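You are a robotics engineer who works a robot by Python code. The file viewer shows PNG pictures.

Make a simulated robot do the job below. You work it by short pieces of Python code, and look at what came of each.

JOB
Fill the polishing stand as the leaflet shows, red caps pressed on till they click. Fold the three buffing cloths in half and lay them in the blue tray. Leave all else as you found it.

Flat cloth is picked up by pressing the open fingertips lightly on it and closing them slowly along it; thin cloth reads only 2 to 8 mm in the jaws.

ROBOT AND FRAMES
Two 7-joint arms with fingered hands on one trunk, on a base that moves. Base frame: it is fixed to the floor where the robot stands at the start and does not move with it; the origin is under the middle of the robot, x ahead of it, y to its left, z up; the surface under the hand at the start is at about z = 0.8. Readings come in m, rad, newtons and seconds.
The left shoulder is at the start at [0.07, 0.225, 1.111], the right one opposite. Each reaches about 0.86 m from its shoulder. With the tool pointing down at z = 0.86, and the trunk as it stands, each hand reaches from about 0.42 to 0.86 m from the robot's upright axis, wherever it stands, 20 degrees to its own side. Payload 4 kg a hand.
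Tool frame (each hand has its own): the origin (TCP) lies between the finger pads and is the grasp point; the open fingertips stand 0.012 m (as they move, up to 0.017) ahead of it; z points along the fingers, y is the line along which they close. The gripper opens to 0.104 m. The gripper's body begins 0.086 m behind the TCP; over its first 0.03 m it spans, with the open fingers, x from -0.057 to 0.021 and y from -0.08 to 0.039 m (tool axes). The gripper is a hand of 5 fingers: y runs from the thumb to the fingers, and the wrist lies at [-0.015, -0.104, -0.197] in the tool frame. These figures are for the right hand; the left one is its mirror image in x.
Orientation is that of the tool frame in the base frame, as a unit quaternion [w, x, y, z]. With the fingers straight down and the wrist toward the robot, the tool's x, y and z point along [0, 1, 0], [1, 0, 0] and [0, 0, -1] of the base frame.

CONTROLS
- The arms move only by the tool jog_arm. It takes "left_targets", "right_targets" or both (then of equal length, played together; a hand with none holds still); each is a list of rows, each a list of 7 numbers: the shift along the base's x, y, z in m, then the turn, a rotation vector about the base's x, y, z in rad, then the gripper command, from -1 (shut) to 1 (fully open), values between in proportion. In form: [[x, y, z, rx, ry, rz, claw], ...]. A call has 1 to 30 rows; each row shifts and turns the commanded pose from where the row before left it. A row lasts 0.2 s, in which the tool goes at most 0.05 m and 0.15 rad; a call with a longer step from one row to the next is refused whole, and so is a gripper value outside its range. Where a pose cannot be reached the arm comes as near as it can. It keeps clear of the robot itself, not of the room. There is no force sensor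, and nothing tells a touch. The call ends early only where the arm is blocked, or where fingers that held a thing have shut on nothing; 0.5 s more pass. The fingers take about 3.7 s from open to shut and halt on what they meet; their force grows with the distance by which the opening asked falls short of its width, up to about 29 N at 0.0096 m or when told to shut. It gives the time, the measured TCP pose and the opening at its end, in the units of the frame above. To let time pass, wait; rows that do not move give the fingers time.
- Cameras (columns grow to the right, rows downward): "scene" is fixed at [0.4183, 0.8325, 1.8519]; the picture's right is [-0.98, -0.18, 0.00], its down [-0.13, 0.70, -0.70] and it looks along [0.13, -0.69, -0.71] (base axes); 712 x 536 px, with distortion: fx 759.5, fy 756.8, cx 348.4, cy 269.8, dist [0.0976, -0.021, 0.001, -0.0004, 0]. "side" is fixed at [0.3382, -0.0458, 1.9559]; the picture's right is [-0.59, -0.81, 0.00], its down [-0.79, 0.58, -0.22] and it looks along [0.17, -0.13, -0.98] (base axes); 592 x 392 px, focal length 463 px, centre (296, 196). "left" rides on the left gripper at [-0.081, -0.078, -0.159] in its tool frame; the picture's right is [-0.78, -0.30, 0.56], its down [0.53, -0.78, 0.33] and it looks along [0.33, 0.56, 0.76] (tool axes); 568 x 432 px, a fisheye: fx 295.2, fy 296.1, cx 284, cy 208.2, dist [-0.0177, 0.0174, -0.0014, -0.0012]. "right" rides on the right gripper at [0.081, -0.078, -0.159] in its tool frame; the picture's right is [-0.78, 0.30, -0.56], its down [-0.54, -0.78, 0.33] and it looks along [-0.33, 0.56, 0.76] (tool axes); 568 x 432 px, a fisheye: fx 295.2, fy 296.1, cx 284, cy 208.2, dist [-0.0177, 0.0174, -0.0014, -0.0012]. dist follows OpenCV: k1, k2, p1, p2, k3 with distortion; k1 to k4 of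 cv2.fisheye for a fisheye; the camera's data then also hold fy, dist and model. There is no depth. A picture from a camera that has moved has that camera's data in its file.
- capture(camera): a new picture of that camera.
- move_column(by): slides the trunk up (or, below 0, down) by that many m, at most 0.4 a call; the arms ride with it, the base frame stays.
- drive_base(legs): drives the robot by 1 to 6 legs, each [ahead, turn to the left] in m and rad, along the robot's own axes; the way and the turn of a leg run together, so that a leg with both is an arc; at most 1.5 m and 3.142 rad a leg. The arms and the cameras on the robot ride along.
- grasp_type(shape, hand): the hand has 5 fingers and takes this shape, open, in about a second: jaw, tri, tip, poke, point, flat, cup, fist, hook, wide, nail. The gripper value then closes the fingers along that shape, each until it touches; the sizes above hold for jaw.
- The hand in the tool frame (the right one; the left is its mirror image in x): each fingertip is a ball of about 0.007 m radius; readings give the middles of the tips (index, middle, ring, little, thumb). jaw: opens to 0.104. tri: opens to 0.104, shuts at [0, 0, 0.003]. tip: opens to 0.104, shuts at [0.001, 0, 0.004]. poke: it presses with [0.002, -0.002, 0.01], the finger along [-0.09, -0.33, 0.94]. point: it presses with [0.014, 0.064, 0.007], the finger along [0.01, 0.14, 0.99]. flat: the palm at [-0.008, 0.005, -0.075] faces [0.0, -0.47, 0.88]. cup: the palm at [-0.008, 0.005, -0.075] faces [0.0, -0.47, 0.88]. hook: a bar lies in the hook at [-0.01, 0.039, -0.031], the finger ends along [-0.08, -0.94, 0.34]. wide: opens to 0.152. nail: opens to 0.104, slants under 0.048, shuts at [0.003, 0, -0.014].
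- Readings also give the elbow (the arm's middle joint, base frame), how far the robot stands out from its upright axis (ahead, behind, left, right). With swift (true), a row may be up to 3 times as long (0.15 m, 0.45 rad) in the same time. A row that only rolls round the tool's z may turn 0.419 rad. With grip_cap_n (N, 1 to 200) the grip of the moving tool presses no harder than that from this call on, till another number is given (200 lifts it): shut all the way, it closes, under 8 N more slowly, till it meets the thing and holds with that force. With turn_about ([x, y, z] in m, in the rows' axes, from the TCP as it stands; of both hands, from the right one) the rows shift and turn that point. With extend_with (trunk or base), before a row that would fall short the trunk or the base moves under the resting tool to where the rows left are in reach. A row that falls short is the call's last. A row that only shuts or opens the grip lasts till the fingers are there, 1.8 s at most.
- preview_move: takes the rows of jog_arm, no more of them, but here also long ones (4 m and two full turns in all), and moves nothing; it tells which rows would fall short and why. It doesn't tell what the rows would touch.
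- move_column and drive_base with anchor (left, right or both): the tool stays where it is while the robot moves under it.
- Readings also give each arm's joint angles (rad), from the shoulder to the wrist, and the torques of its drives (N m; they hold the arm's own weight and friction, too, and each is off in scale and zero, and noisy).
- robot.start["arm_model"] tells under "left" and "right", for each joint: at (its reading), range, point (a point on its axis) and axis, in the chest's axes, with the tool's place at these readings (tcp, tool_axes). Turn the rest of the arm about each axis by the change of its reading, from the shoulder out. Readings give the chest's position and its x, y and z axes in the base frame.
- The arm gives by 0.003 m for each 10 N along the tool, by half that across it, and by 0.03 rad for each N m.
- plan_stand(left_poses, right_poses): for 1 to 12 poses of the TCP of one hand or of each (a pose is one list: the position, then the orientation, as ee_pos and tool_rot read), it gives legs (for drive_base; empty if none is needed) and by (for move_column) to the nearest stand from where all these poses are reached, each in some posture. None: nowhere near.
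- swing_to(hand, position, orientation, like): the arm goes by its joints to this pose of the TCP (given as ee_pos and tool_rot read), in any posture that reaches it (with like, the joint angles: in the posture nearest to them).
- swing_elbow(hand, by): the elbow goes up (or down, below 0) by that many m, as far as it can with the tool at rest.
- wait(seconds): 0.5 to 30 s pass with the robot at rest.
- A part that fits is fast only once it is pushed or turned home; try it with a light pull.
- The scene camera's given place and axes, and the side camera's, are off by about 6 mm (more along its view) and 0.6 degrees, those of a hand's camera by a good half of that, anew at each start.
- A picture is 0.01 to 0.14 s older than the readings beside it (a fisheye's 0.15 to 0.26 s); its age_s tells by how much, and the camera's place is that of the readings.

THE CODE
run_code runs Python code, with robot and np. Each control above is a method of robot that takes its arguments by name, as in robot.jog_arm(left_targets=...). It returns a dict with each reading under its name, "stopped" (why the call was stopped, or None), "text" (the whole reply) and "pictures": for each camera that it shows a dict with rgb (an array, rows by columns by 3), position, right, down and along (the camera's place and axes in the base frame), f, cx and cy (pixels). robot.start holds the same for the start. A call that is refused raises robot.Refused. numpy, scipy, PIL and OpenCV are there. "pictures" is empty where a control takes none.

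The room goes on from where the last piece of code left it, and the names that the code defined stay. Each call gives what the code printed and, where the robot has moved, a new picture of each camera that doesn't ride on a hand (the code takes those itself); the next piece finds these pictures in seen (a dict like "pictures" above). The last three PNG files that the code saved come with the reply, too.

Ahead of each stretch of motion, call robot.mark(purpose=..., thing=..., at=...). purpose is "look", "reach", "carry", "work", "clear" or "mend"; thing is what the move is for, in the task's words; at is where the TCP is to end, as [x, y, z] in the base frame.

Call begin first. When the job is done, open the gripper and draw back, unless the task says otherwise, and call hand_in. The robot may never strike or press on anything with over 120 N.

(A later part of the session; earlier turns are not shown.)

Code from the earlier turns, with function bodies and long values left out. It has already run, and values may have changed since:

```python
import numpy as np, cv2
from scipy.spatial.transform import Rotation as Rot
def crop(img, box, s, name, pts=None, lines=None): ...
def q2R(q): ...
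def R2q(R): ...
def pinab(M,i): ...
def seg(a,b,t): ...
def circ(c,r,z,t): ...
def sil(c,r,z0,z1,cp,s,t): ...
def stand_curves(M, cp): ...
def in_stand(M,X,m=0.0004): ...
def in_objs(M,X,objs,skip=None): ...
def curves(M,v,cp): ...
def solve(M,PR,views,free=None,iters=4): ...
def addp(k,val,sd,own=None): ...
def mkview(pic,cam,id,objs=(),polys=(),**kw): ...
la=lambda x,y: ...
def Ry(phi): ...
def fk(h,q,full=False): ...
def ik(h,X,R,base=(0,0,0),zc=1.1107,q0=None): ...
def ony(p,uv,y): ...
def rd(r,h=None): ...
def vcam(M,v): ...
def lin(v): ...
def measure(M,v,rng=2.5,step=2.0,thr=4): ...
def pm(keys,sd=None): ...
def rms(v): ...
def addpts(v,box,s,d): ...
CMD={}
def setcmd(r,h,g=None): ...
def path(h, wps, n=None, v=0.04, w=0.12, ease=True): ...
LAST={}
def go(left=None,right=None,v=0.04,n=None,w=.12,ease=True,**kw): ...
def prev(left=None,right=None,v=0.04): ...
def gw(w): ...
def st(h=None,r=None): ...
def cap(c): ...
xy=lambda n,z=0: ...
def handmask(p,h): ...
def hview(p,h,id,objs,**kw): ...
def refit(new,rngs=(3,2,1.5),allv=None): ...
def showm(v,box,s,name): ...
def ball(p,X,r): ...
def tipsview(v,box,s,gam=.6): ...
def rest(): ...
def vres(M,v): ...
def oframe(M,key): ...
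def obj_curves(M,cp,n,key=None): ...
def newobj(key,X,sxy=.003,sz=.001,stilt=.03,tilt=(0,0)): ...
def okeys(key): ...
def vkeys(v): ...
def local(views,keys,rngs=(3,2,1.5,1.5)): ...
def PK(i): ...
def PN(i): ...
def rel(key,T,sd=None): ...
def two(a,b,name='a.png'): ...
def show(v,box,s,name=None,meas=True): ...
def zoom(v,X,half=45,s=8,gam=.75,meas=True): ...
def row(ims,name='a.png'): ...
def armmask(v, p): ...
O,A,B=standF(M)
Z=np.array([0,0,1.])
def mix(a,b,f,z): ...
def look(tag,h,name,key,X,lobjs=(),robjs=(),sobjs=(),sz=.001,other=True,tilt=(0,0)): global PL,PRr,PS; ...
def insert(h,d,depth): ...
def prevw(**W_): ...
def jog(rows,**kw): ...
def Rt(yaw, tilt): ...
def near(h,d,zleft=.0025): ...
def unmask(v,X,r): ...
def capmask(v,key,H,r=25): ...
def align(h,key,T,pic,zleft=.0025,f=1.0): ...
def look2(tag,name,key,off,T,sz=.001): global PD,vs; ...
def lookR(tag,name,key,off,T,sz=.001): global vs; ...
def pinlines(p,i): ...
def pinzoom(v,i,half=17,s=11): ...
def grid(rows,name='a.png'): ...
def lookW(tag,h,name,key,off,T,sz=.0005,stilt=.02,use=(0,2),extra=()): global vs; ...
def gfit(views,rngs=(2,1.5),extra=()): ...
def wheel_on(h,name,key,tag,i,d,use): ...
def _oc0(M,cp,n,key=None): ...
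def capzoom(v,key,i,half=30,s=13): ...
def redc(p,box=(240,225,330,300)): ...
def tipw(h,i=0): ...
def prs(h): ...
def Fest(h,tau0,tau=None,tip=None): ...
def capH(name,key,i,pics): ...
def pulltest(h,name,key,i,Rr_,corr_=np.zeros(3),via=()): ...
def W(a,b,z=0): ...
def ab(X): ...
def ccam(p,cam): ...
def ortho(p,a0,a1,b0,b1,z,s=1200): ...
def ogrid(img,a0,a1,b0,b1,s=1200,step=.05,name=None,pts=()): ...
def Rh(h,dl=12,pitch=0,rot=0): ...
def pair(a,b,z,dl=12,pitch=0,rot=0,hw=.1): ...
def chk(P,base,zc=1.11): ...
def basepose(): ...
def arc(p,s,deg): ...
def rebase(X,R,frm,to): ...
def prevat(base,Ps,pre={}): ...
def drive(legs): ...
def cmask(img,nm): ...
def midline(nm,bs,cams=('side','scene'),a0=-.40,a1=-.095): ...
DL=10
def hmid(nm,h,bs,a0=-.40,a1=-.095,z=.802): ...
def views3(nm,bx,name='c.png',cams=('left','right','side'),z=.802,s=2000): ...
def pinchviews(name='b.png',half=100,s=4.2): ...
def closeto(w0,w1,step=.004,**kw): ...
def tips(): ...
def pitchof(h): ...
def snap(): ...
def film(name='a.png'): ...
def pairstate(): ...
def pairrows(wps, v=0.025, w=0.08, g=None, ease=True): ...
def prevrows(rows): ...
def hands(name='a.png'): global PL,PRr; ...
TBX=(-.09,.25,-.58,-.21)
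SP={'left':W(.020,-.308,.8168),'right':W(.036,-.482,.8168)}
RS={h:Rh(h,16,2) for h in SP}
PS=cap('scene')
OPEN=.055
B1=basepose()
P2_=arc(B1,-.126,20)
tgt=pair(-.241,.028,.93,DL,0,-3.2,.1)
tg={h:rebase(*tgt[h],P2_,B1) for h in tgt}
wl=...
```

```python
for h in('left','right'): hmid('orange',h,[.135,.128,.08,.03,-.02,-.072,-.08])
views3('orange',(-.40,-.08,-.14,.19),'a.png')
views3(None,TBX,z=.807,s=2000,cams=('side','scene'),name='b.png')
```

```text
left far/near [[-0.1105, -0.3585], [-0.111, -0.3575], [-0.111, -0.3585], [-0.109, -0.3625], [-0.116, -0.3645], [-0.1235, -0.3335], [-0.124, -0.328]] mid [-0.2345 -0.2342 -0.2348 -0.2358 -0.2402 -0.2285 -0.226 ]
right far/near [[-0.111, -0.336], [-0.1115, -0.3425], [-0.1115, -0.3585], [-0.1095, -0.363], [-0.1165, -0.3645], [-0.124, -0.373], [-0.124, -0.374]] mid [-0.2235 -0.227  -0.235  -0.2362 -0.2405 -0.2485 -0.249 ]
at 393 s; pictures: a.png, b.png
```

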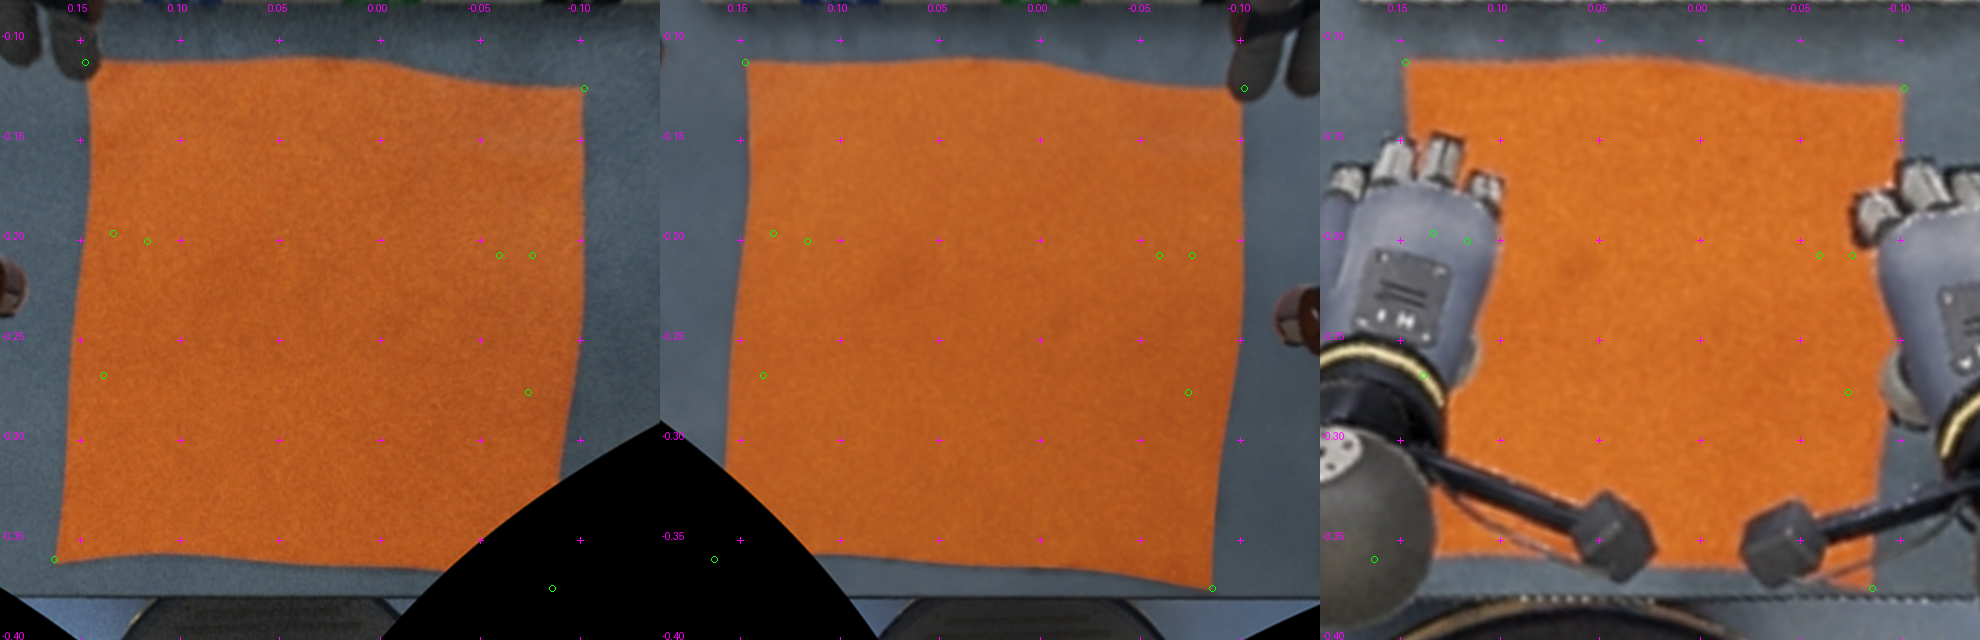

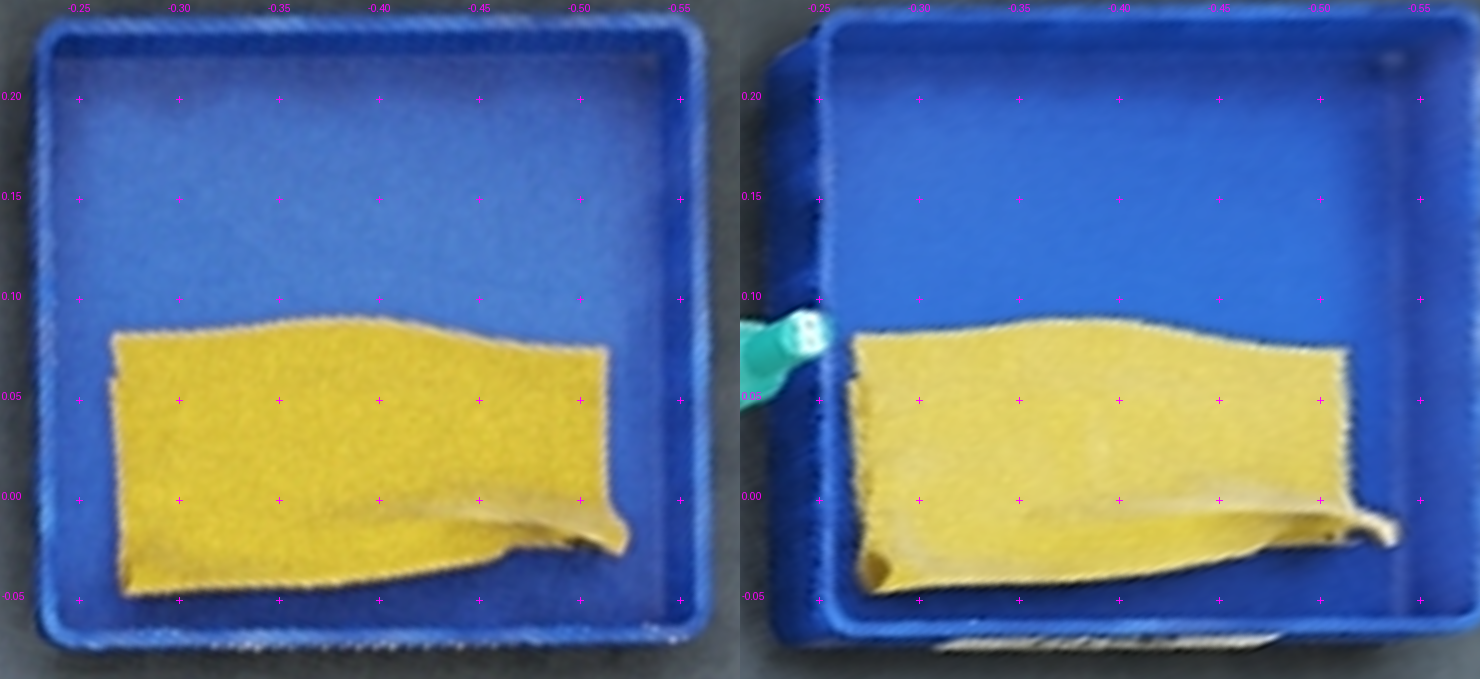

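```python
GP={'left':W(-.2315,.126,.8095),'right':W(-.2457,-.074,.8095)}
RG={h:Rh(h,DL,-.15,-4) for h in GP}
robot.mark(purpose='reach',thing='orange buffing cloth',at=GP['right'].tolist())
go(**{h:[(GP[h]+.05*Z,RG[h],None),(GP[h]+.009*Z,RG[h],None)] for h in GP},v=.022); st(); print([pitchof(h) for h in GP])
tau={h:np.array(LAST[h+'_joint torques']) for h in GP}; tips()
# take out the small pose errors on the last millimetres
Rc={}
for h in GP:
    eR=Rot.from_matrix(q2R(LAST[h+'_tool_rot'])@CMD[h]['R'].T); Rc[h]=eR.inv().as_matrix()@RG[h]; GP[h]=GP[h]-(np.array(LAST[h+'_ee_pos'])-CMD[h]['p'])
go(**{h:[(GP[h],Rc[h],None)] for h in GP},v=.004); st(); tips(); print([pitchof(h) for h in GP])
OB=(-.40,-.08,-.14,.19)
def edges(nm,bl,br):
    hmid(nm,'left',[bl-.022,(bl+br)/2,br+.022]); hmid(nm,'right',[bl-.022,(bl+br)/2,br+.022])
edges('orange',.126,-.074)
try: jog({h:[[0,0,0,0,0,0,-1]] for h in GP},grip_cap_n=7.5)
except RuntimeError as e: print(e)
st(); tips(); print([pitchof(h) for h in GP]); edges('orange',.126,-.074)
views3('orange',OB); pinchviews()
```

```text
left [ 0.3897 -0.0794  0.8191] err mm [-0.9 -0.1  0.6] yaw -32.4 roterr [-0.    -0.004 -0.002] w 0.0537 q [ 1.23  0.76 -1.52  2.2   0.65 -1.33  1.24] el [0.34, 0.298, 1.024]
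right [ 0.3137 -0.2648  0.8183] err mm [-0.9  0.1 -0.2] yaw -12.2 roterr [-0.001  0.     0.001] w 0.054 q [ 1.43  0.76 -1.78  2.29  0.64 -1.4   1.6 ] el [0.101, -0.544, 1.069]
t 394.4 stopped None chest z 1.1085
[(0.06, 0.1), (-0.16, -0.02)]
left F [0. 0. 0.] tips a [-0.201, -0.1969, -0.2677] z [0.8148, 0.8154, 0.8197, 0.816] w 0.0537
right F [0. 0. 0.] tips a [-0.2118, -0.2119, -0.2808] z [0.8139, 0.8143, 0.8188, 0.8151] w 0.054
left [ 0.3909 -0.0795  0.8123] err mm [-0.7 -0.2  3.4] yaw -31.8 roterr [-0.006 -0.005  0.005] w 0.0548 q [ 1.21  0.76 -1.53  2.19  0.63 -1.31  1.25] el [0.339, 0.298, 1.02]
right [ 0.3151 -0.2649  0.8121] err mm [-0.3  0.   2.4] yaw -12.3 roterr [-0.003 -0.003 -0.001] w 0.0543 q [ 1.42  0.75 -1.78  2.28  0.62 -1.39  1.6 ] el [0.101, -0.543, 1.065]
t 395.5 stopped None chest z 1.1085
left F [ 3.4 -1.7  0.6] tips a [-0.1997, -0.1955, -0.2658] z [0.8081, 0.8094, 0.8127, 0.8094] w 0.0548
right F [2.  1.3 0.7] tips a [-0.2104, -0.2106, -0.2794] z [0.8078, 0.8083, 0.8128, 0.8087] w 0.0543
[(0.09, -0.31), (0.09, -0.07)]
left far/near [[-0.1125, -0.3575], [-0.11, -0.363], [-0.1225, -0.308]] mid [-0.235  -0.2365 -0.2152]
right far/near [[-0.113, -0.3105], [-0.111, -0.3635], [-0.123, -0.3695]] mid [-0.2118 -0.2372 -0.2463]
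left [ 0.3919 -0.0802  0.8121] err mm [ 0.3 -0.9  3.2] yaw -31.8 roterr [-0.005 -0.007  0.005] w 0.0311 q [ 1.21  0.76 -1.53  2.19  0.63 -1.31  1.25] el [0.339, 0.298, 1.02]
right [ 0.3152 -0.2649  0.812 ] err mm [-0.2  0.   2.3] yaw -12.2 roterr [-0.002 -0.005  0.002] w 0.0122 q [ 1.42  0.75 -1.78  2.28  0.62 -1.39  1.6 ] el [0.101, -0.543, 1.065]
t 398.4 stopped None chest z 1.1083
left F [ 2.7 -1.7  1.5] tips a [-0.2139, -0.1956, -0.239] z [0.8094, 0.8094, 0.8125, 0.8107] w 0.0311
right F [1.9 1.7 0.9] tips a [-0.2441, -0.2202, -0.2571] z [0.808, 0.809, 0.8112, 0.8101] w 0.0122
[(0.14, -0.21), (0.16, 0.02)]
left far/near [[-0.1135, -0.3535], [-0.1145, -0.3545], [-0.1305, -0.307]] mid [-0.2335 -0.2345 -0.2188]
right far/near [[-0.116, -0.3115], [-0.117, -0.3545], [-0.133, -0.35]] mid [-0.2138 -0.2358 -0.2415]
at 399 s; pictures: scene, side, c.png, b.png
```

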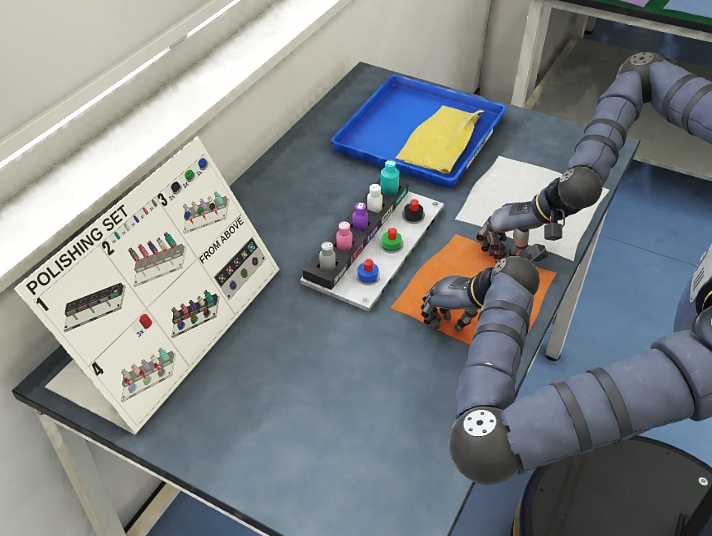

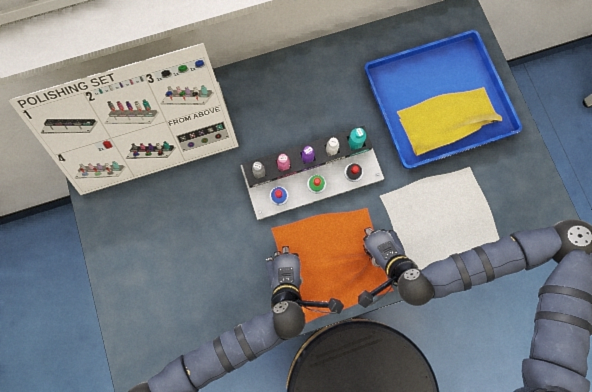

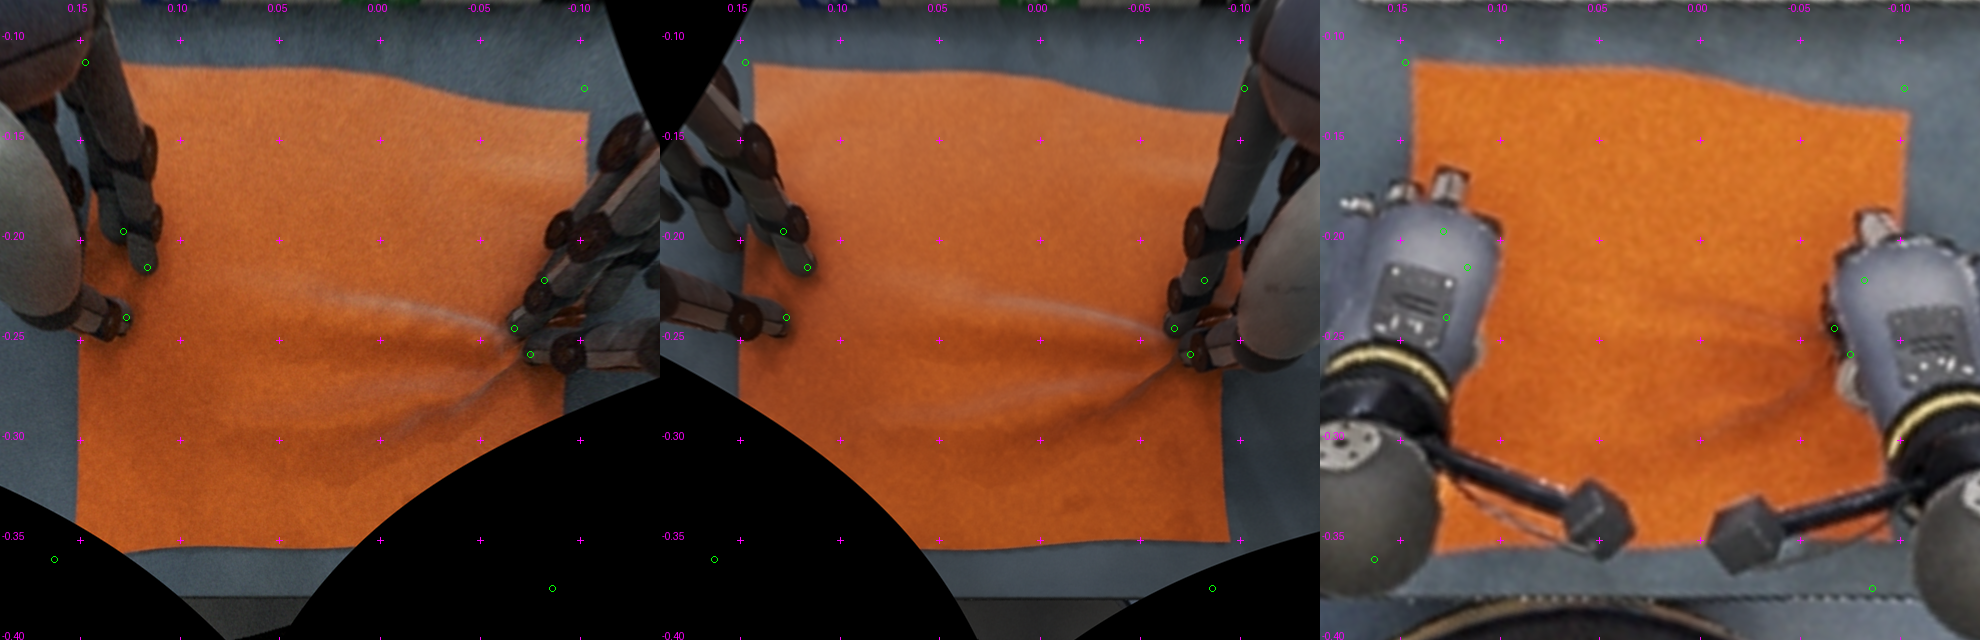

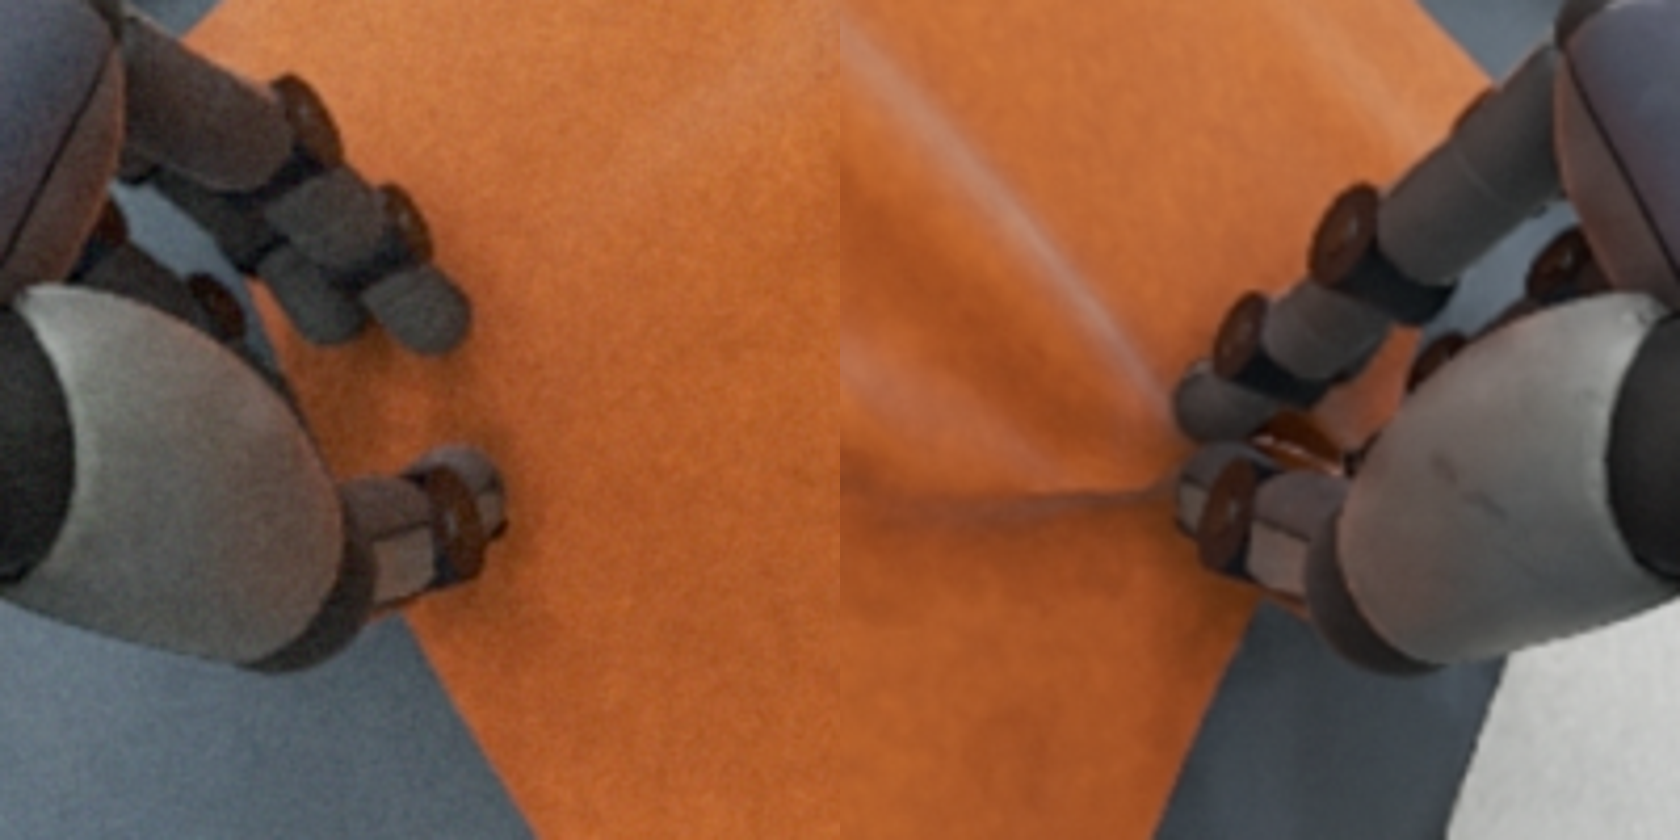

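```python
GL=W(-.2150,.122,.8104); RL=Rh('left',DL,1.5,-4)
robot.mark(purpose='mend',thing='orange buffing cloth',at=GL.tolist())
CMD['left']['g']=gw(.03)
pl=CMD['left']['p'].copy()
rowsL=path('left',[(pl+.008*Z,None,gw(.034)),(GL+.009*Z,RL,gw(.085)),(GL+.0085*Z,RL,gw(.085))],n=9,v=.01)
try: jog({'left':rowsL,'right':[[0,0,0,0,0,0,-1]]*len(rowsL)},grip_cap_n=12)
except RuntimeError as e: print(e)
st(); tips(); print([pitchof(h) for h in GP]); edges('orange',.126,-.074); print(LAST['right_fingertips'])
views3('orange',OB); pinchviews()
```

```text
left [ 0.4041 -0.0875  0.8196] err mm [-0.9  0.8  0.7] yaw -32.4 roterr [ 0.003  0.004 -0.002] w 0.0856 q [ 1.23  0.74 -1.51  2.16  0.64 -1.31  1.22] el [0.342, 0.292, 1.022]
right [ 0.3145 -0.2645  0.8118] err mm [-0.9  0.4  2.1] yaw -12.2 roterr [-0.002 -0.002  0.002] w 0.0049 q [ 1.42  0.75 -1.78  2.28  0.62 -1.39  1.6 ] el [0.101, -0.543, 1.065]
t 401.2 stopped None chest z 1.1083
left F [ 1.6 -1.1 -2.1] tips a [-0.1702, -0.1661, -0.2648] z [0.8162, 0.8162, 0.8207, 0.8161] w 0.0856
right F [-0.4  1.4  1.5] tips a [-0.2454, -0.2279, -0.2529] z [0.8081, 0.8089, 0.8115, 0.8102] w 0.0049
[(1.19, 0.26), (0.0, 0.0)]
left far/near [[-0.1165, -0.3555], [-0.1155, -0.356], [-0.1315, -0.2975]] mid [-0.236  -0.2358 -0.2145]
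right far/near [[-0.1175, -0.3115], [-0.1165, -0.356], [-0.1325, -0.347]] mid [-0.2145 -0.2362 -0.2398]
[[0.0081, 0.0013, 0.0037], [-0.0101, 0.017, 0.0029], [-0.0265, 0.0038, 0.0003], [-0.0428, 0.0059, -0.012], [-0.001, -0.0072, 0.0016]]
at 401 s; pictures: scene, side, c.png, b.png
```

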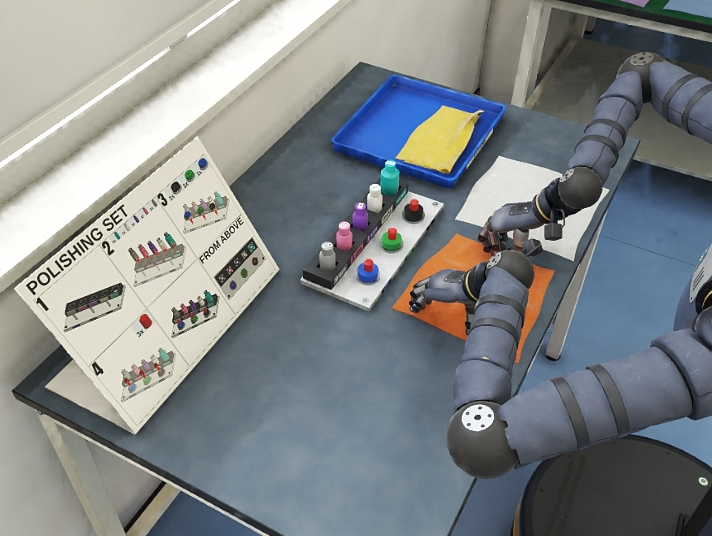

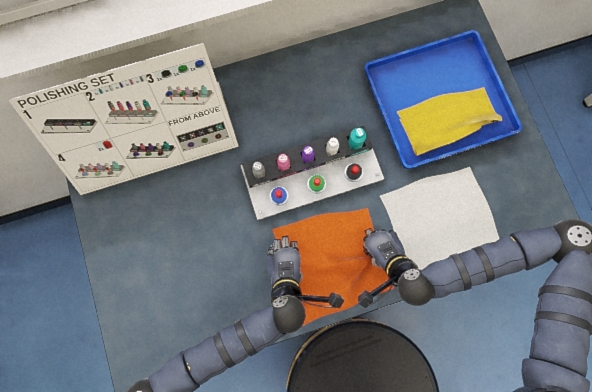

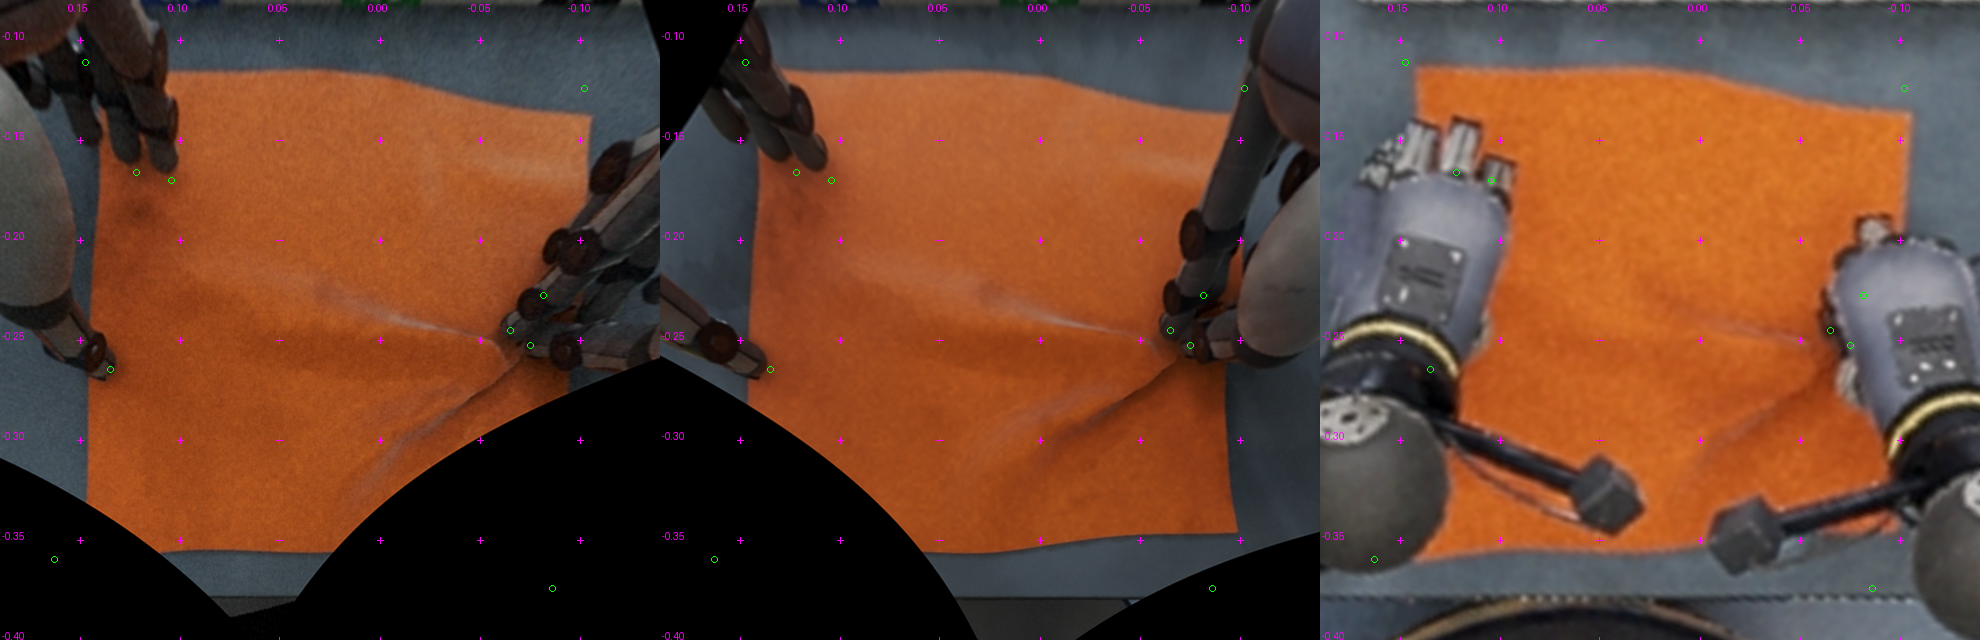

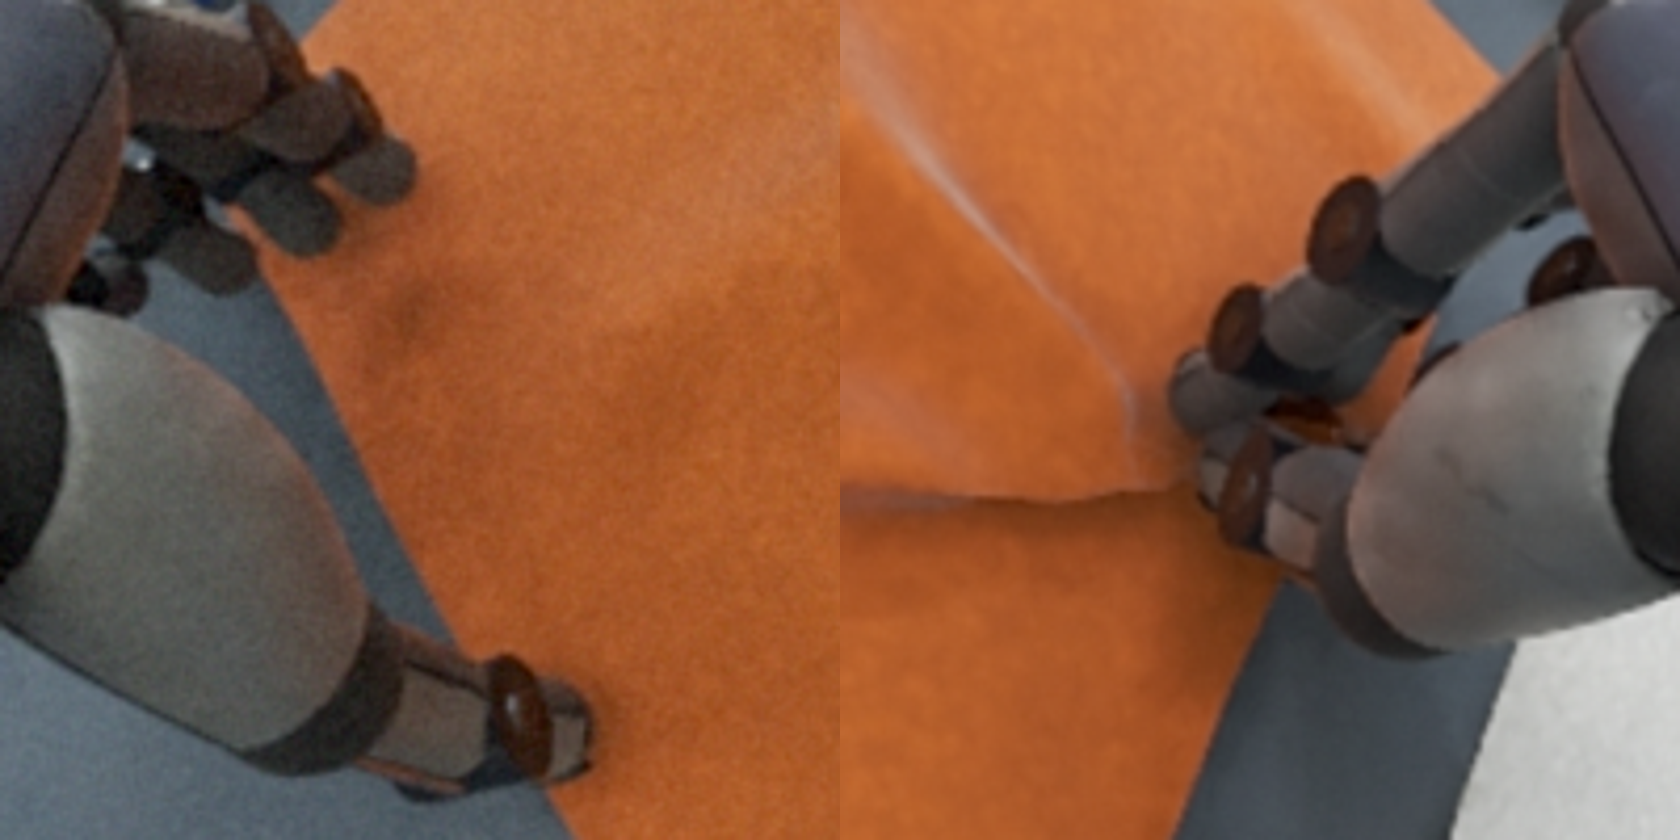

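```python
GL=W(-.2165,.114,.8106); GR=W(-.228,-.074,.8106); RR=Rh('right',DL,1.5,-4)
robot.mark(purpose='mend',thing='orange buffing cloth',at=GR.tolist())
pr=CMD['right']['p'].copy()
go(left=[(GL+.0085*Z,Rh('left',DL,1.8,-4),gw(.085))],right=[(pr+.006*Z,None,gw(.008)),(GR+.011*Z,RR,gw(.07)),(GR+.0105*Z,RR,gw(.07))],n=11,grip_cap_n=200)
st(); tau={h:np.array(LAST[h+'_joint torques']) for h in GP}; tips(); print([pitchof(h) for h in GP]); edges('orange',.12,-.074)
views3('orange',OB); pinchviews()
```

```text
left [ 0.4004 -0.0955  0.8186] err mm [-0.7 -0.1 -0.5] yaw -32.4 roterr [ 0.001  0.003 -0.002] w 0.0856 q [ 1.22  0.71 -1.51  2.16  0.62 -1.33  1.24] el [0.344, 0.284, 1.019]
right [ 0.3314 -0.2705  0.8217] err mm [ 0.  -0.1  0.6] yaw -12.2 roterr [-0.003 -0.004  0.001] w 0.0705 q [ 1.43  0.75 -1.76  2.25  0.62 -1.38  1.57] el [0.102, -0.543, 1.069]
t 403.9 stopped None chest z 1.1083
left F [0. 0. 0.] tips a [-0.1712, -0.1653, -0.2658] z [0.8155, 0.8162, 0.8201, 0.8147] w 0.0856
right F [0. 0. 0.] tips a [-0.1874, -0.1851, -0.27] z [0.8188, 0.8192, 0.8231, 0.8173] w 0.0705
[(1.6, 0.3), (1.75, -0.38)]
left far/near [[-0.1165, -0.3555], [-0.1155, -0.3555], [-0.131, -0.3025]] mid [-0.236  -0.2355 -0.2168]
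right far/near [[-0.117, -0.3005], [-0.116, -0.356], [-0.132, -0.3465]] mid [-0.2088 -0.236  -0.2392]
at 404 s; pictures: scene, side, c.png, b.png
```

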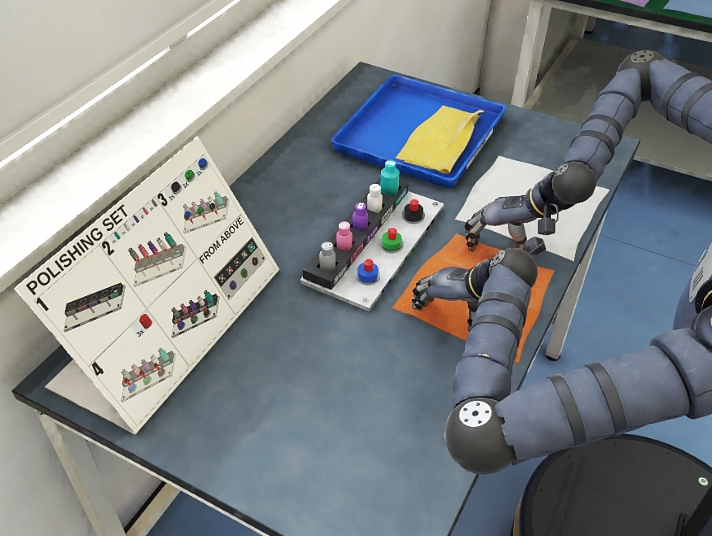

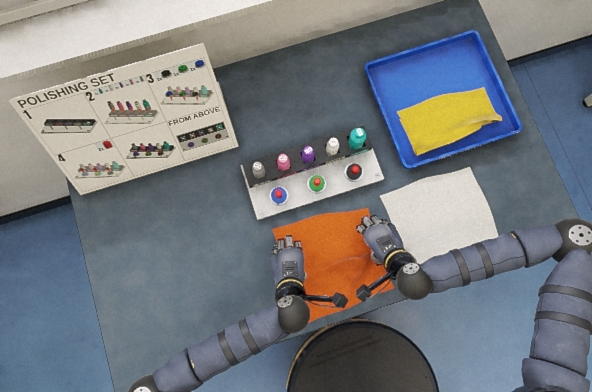

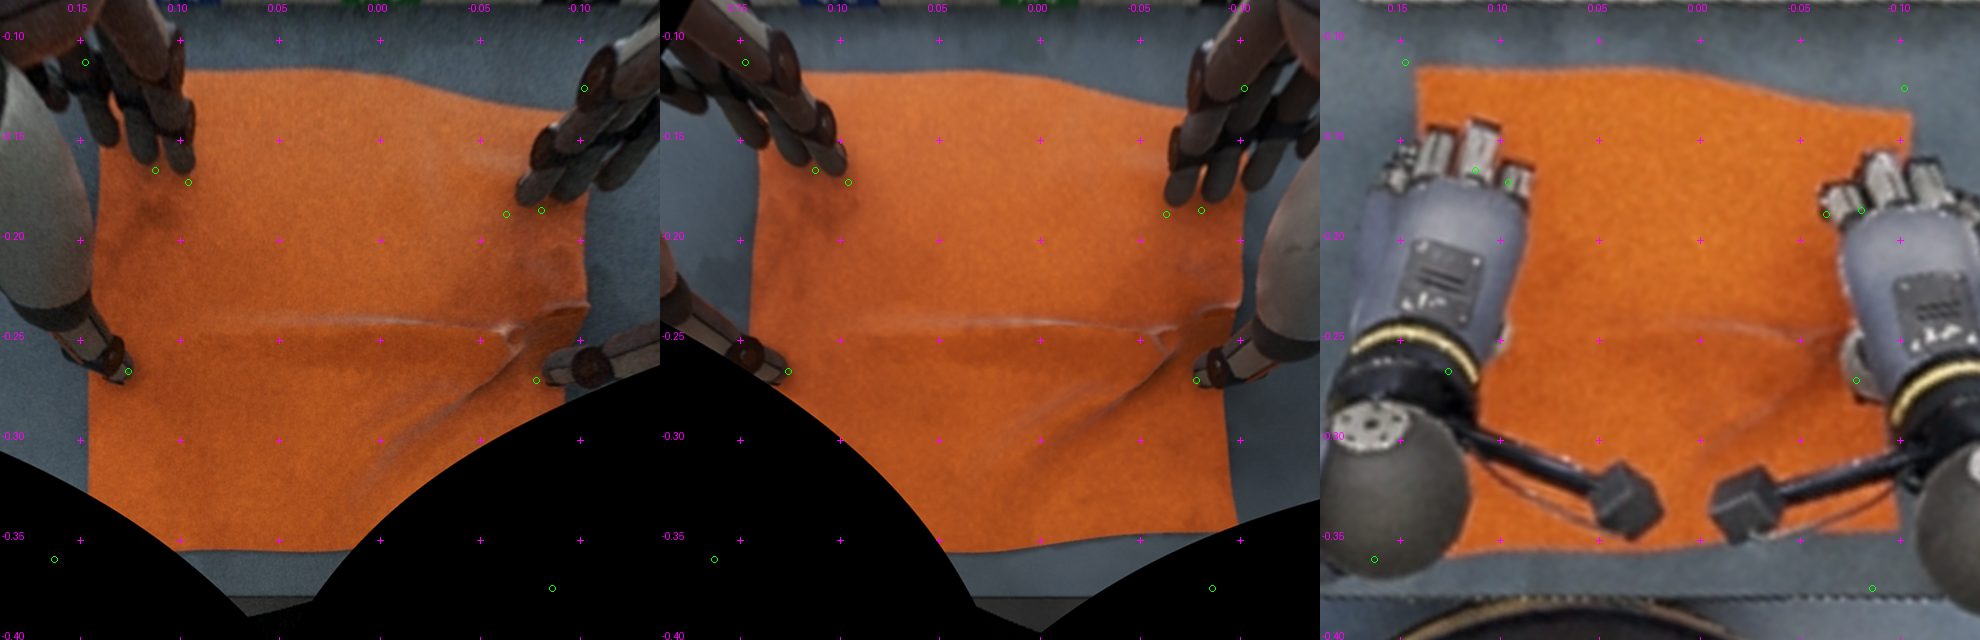

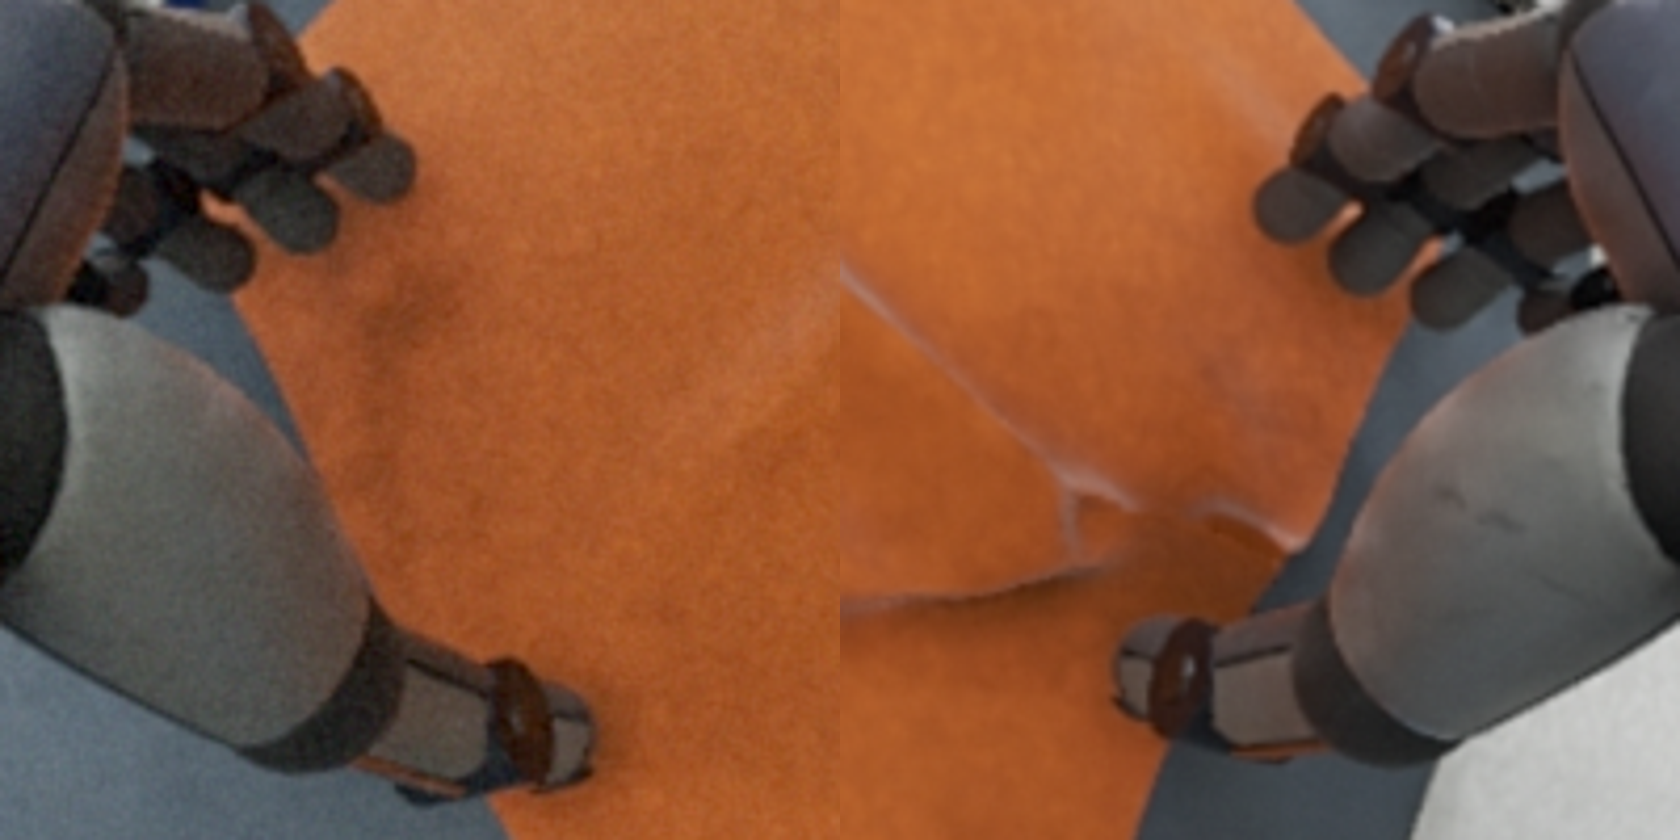

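```python
GP={'left':W(-.2160,.114,.8110),'right':W(-.2265,-.075,.8104)}
robot.mark(purpose='reach',thing='orange buffing cloth',at=GP['right'].tolist())
go(**{h:[(GP[h],None,None)] for h in GP},v=.004); st(); tips(); print([pitchof(h) for h in GP])
try: jog({h:[[0,0,0,0,0,0,-1]] for h in GP},grip_cap_n=7.5)
except RuntimeError as e: print(e)
st(); tips(); print([pitchof(h) for h in GP]); edges('orange',.12,-.074)
views3('orange',OB); pinchviews()
```

```text
left [ 0.401  -0.0955  0.8126] err mm [-0.6  0.1  1.6] yaw -32.4 roterr [ 0.001  0.003 -0.002] w 0.0856 q [ 1.21  0.71 -1.52  2.15  0.61 -1.31  1.24] el [0.343, 0.284, 1.016]
right [ 0.3324 -0.2713  0.8132] err mm [-0.1  0.5  2.8] yaw -12.2 roterr [-0.003 -0.001  0.001] w 0.071 q [ 1.41  0.75 -1.77  2.23  0.6  -1.36  1.57] el [0.102, -0.542, 1.064]
t 404.9 stopped None chest z 1.1085
left F [-0.3  0.2  1.7] tips a [-0.1706, -0.1647, -0.2652] z [0.8095, 0.8102, 0.8141, 0.8087] w 0.0856
right F [-0.9 -0.1  3.9] tips a [-0.1858, -0.1839, -0.2688] z [0.8097, 0.8105, 0.8145, 0.8089] w 0.071
[(1.6, 0.3), (1.59, -0.4)]
left [ 0.3995 -0.0949  0.8125] err mm [-2.1  0.7  1.5] yaw -32.4 roterr [ 0.004  0.006 -0.002] w 0.0103 q [ 1.21  0.71 -1.52  2.15  0.61 -1.32  1.24] el [0.343, 0.284, 1.016]
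right [ 0.3314 -0.2711  0.8121] err mm [-1.1  0.7  1.7] yaw -12.2 roterr [-0.003 -0.001  0.001] w 0.0019 q [ 1.41  0.75 -1.77  2.23  0.6  -1.36  1.57] el [0.101, -0.542, 1.064]
t 408.8 stopped None chest z 1.1083
left F [-1.3 -0.3  2.1] tips a [-0.2295, -0.2181, -0.246] z [0.8138, 0.8109, 0.8132, 0.8099] w 0.0103
right F [-2.9  0.2  3.2] tips a [-0.2333, -0.2308, -0.2463] z [0.8112, 0.8092, 0.8124, 0.8098] w 0.0019
[(1.35, 0.31), (1.59, -0.4)]
left far/near [[-0.1285, -0.342], [-0.126, -0.34], [-0.139, -0.3015]] mid [-0.2352 -0.233  -0.2202]
right far/near [[-0.1295, -0.2965], [-0.127, -0.3405], [-0.1395, -0.326]] mid [-0.213  -0.2338 -0.2328]
at 409 s; pictures: scene, side, c.png, b.png
```

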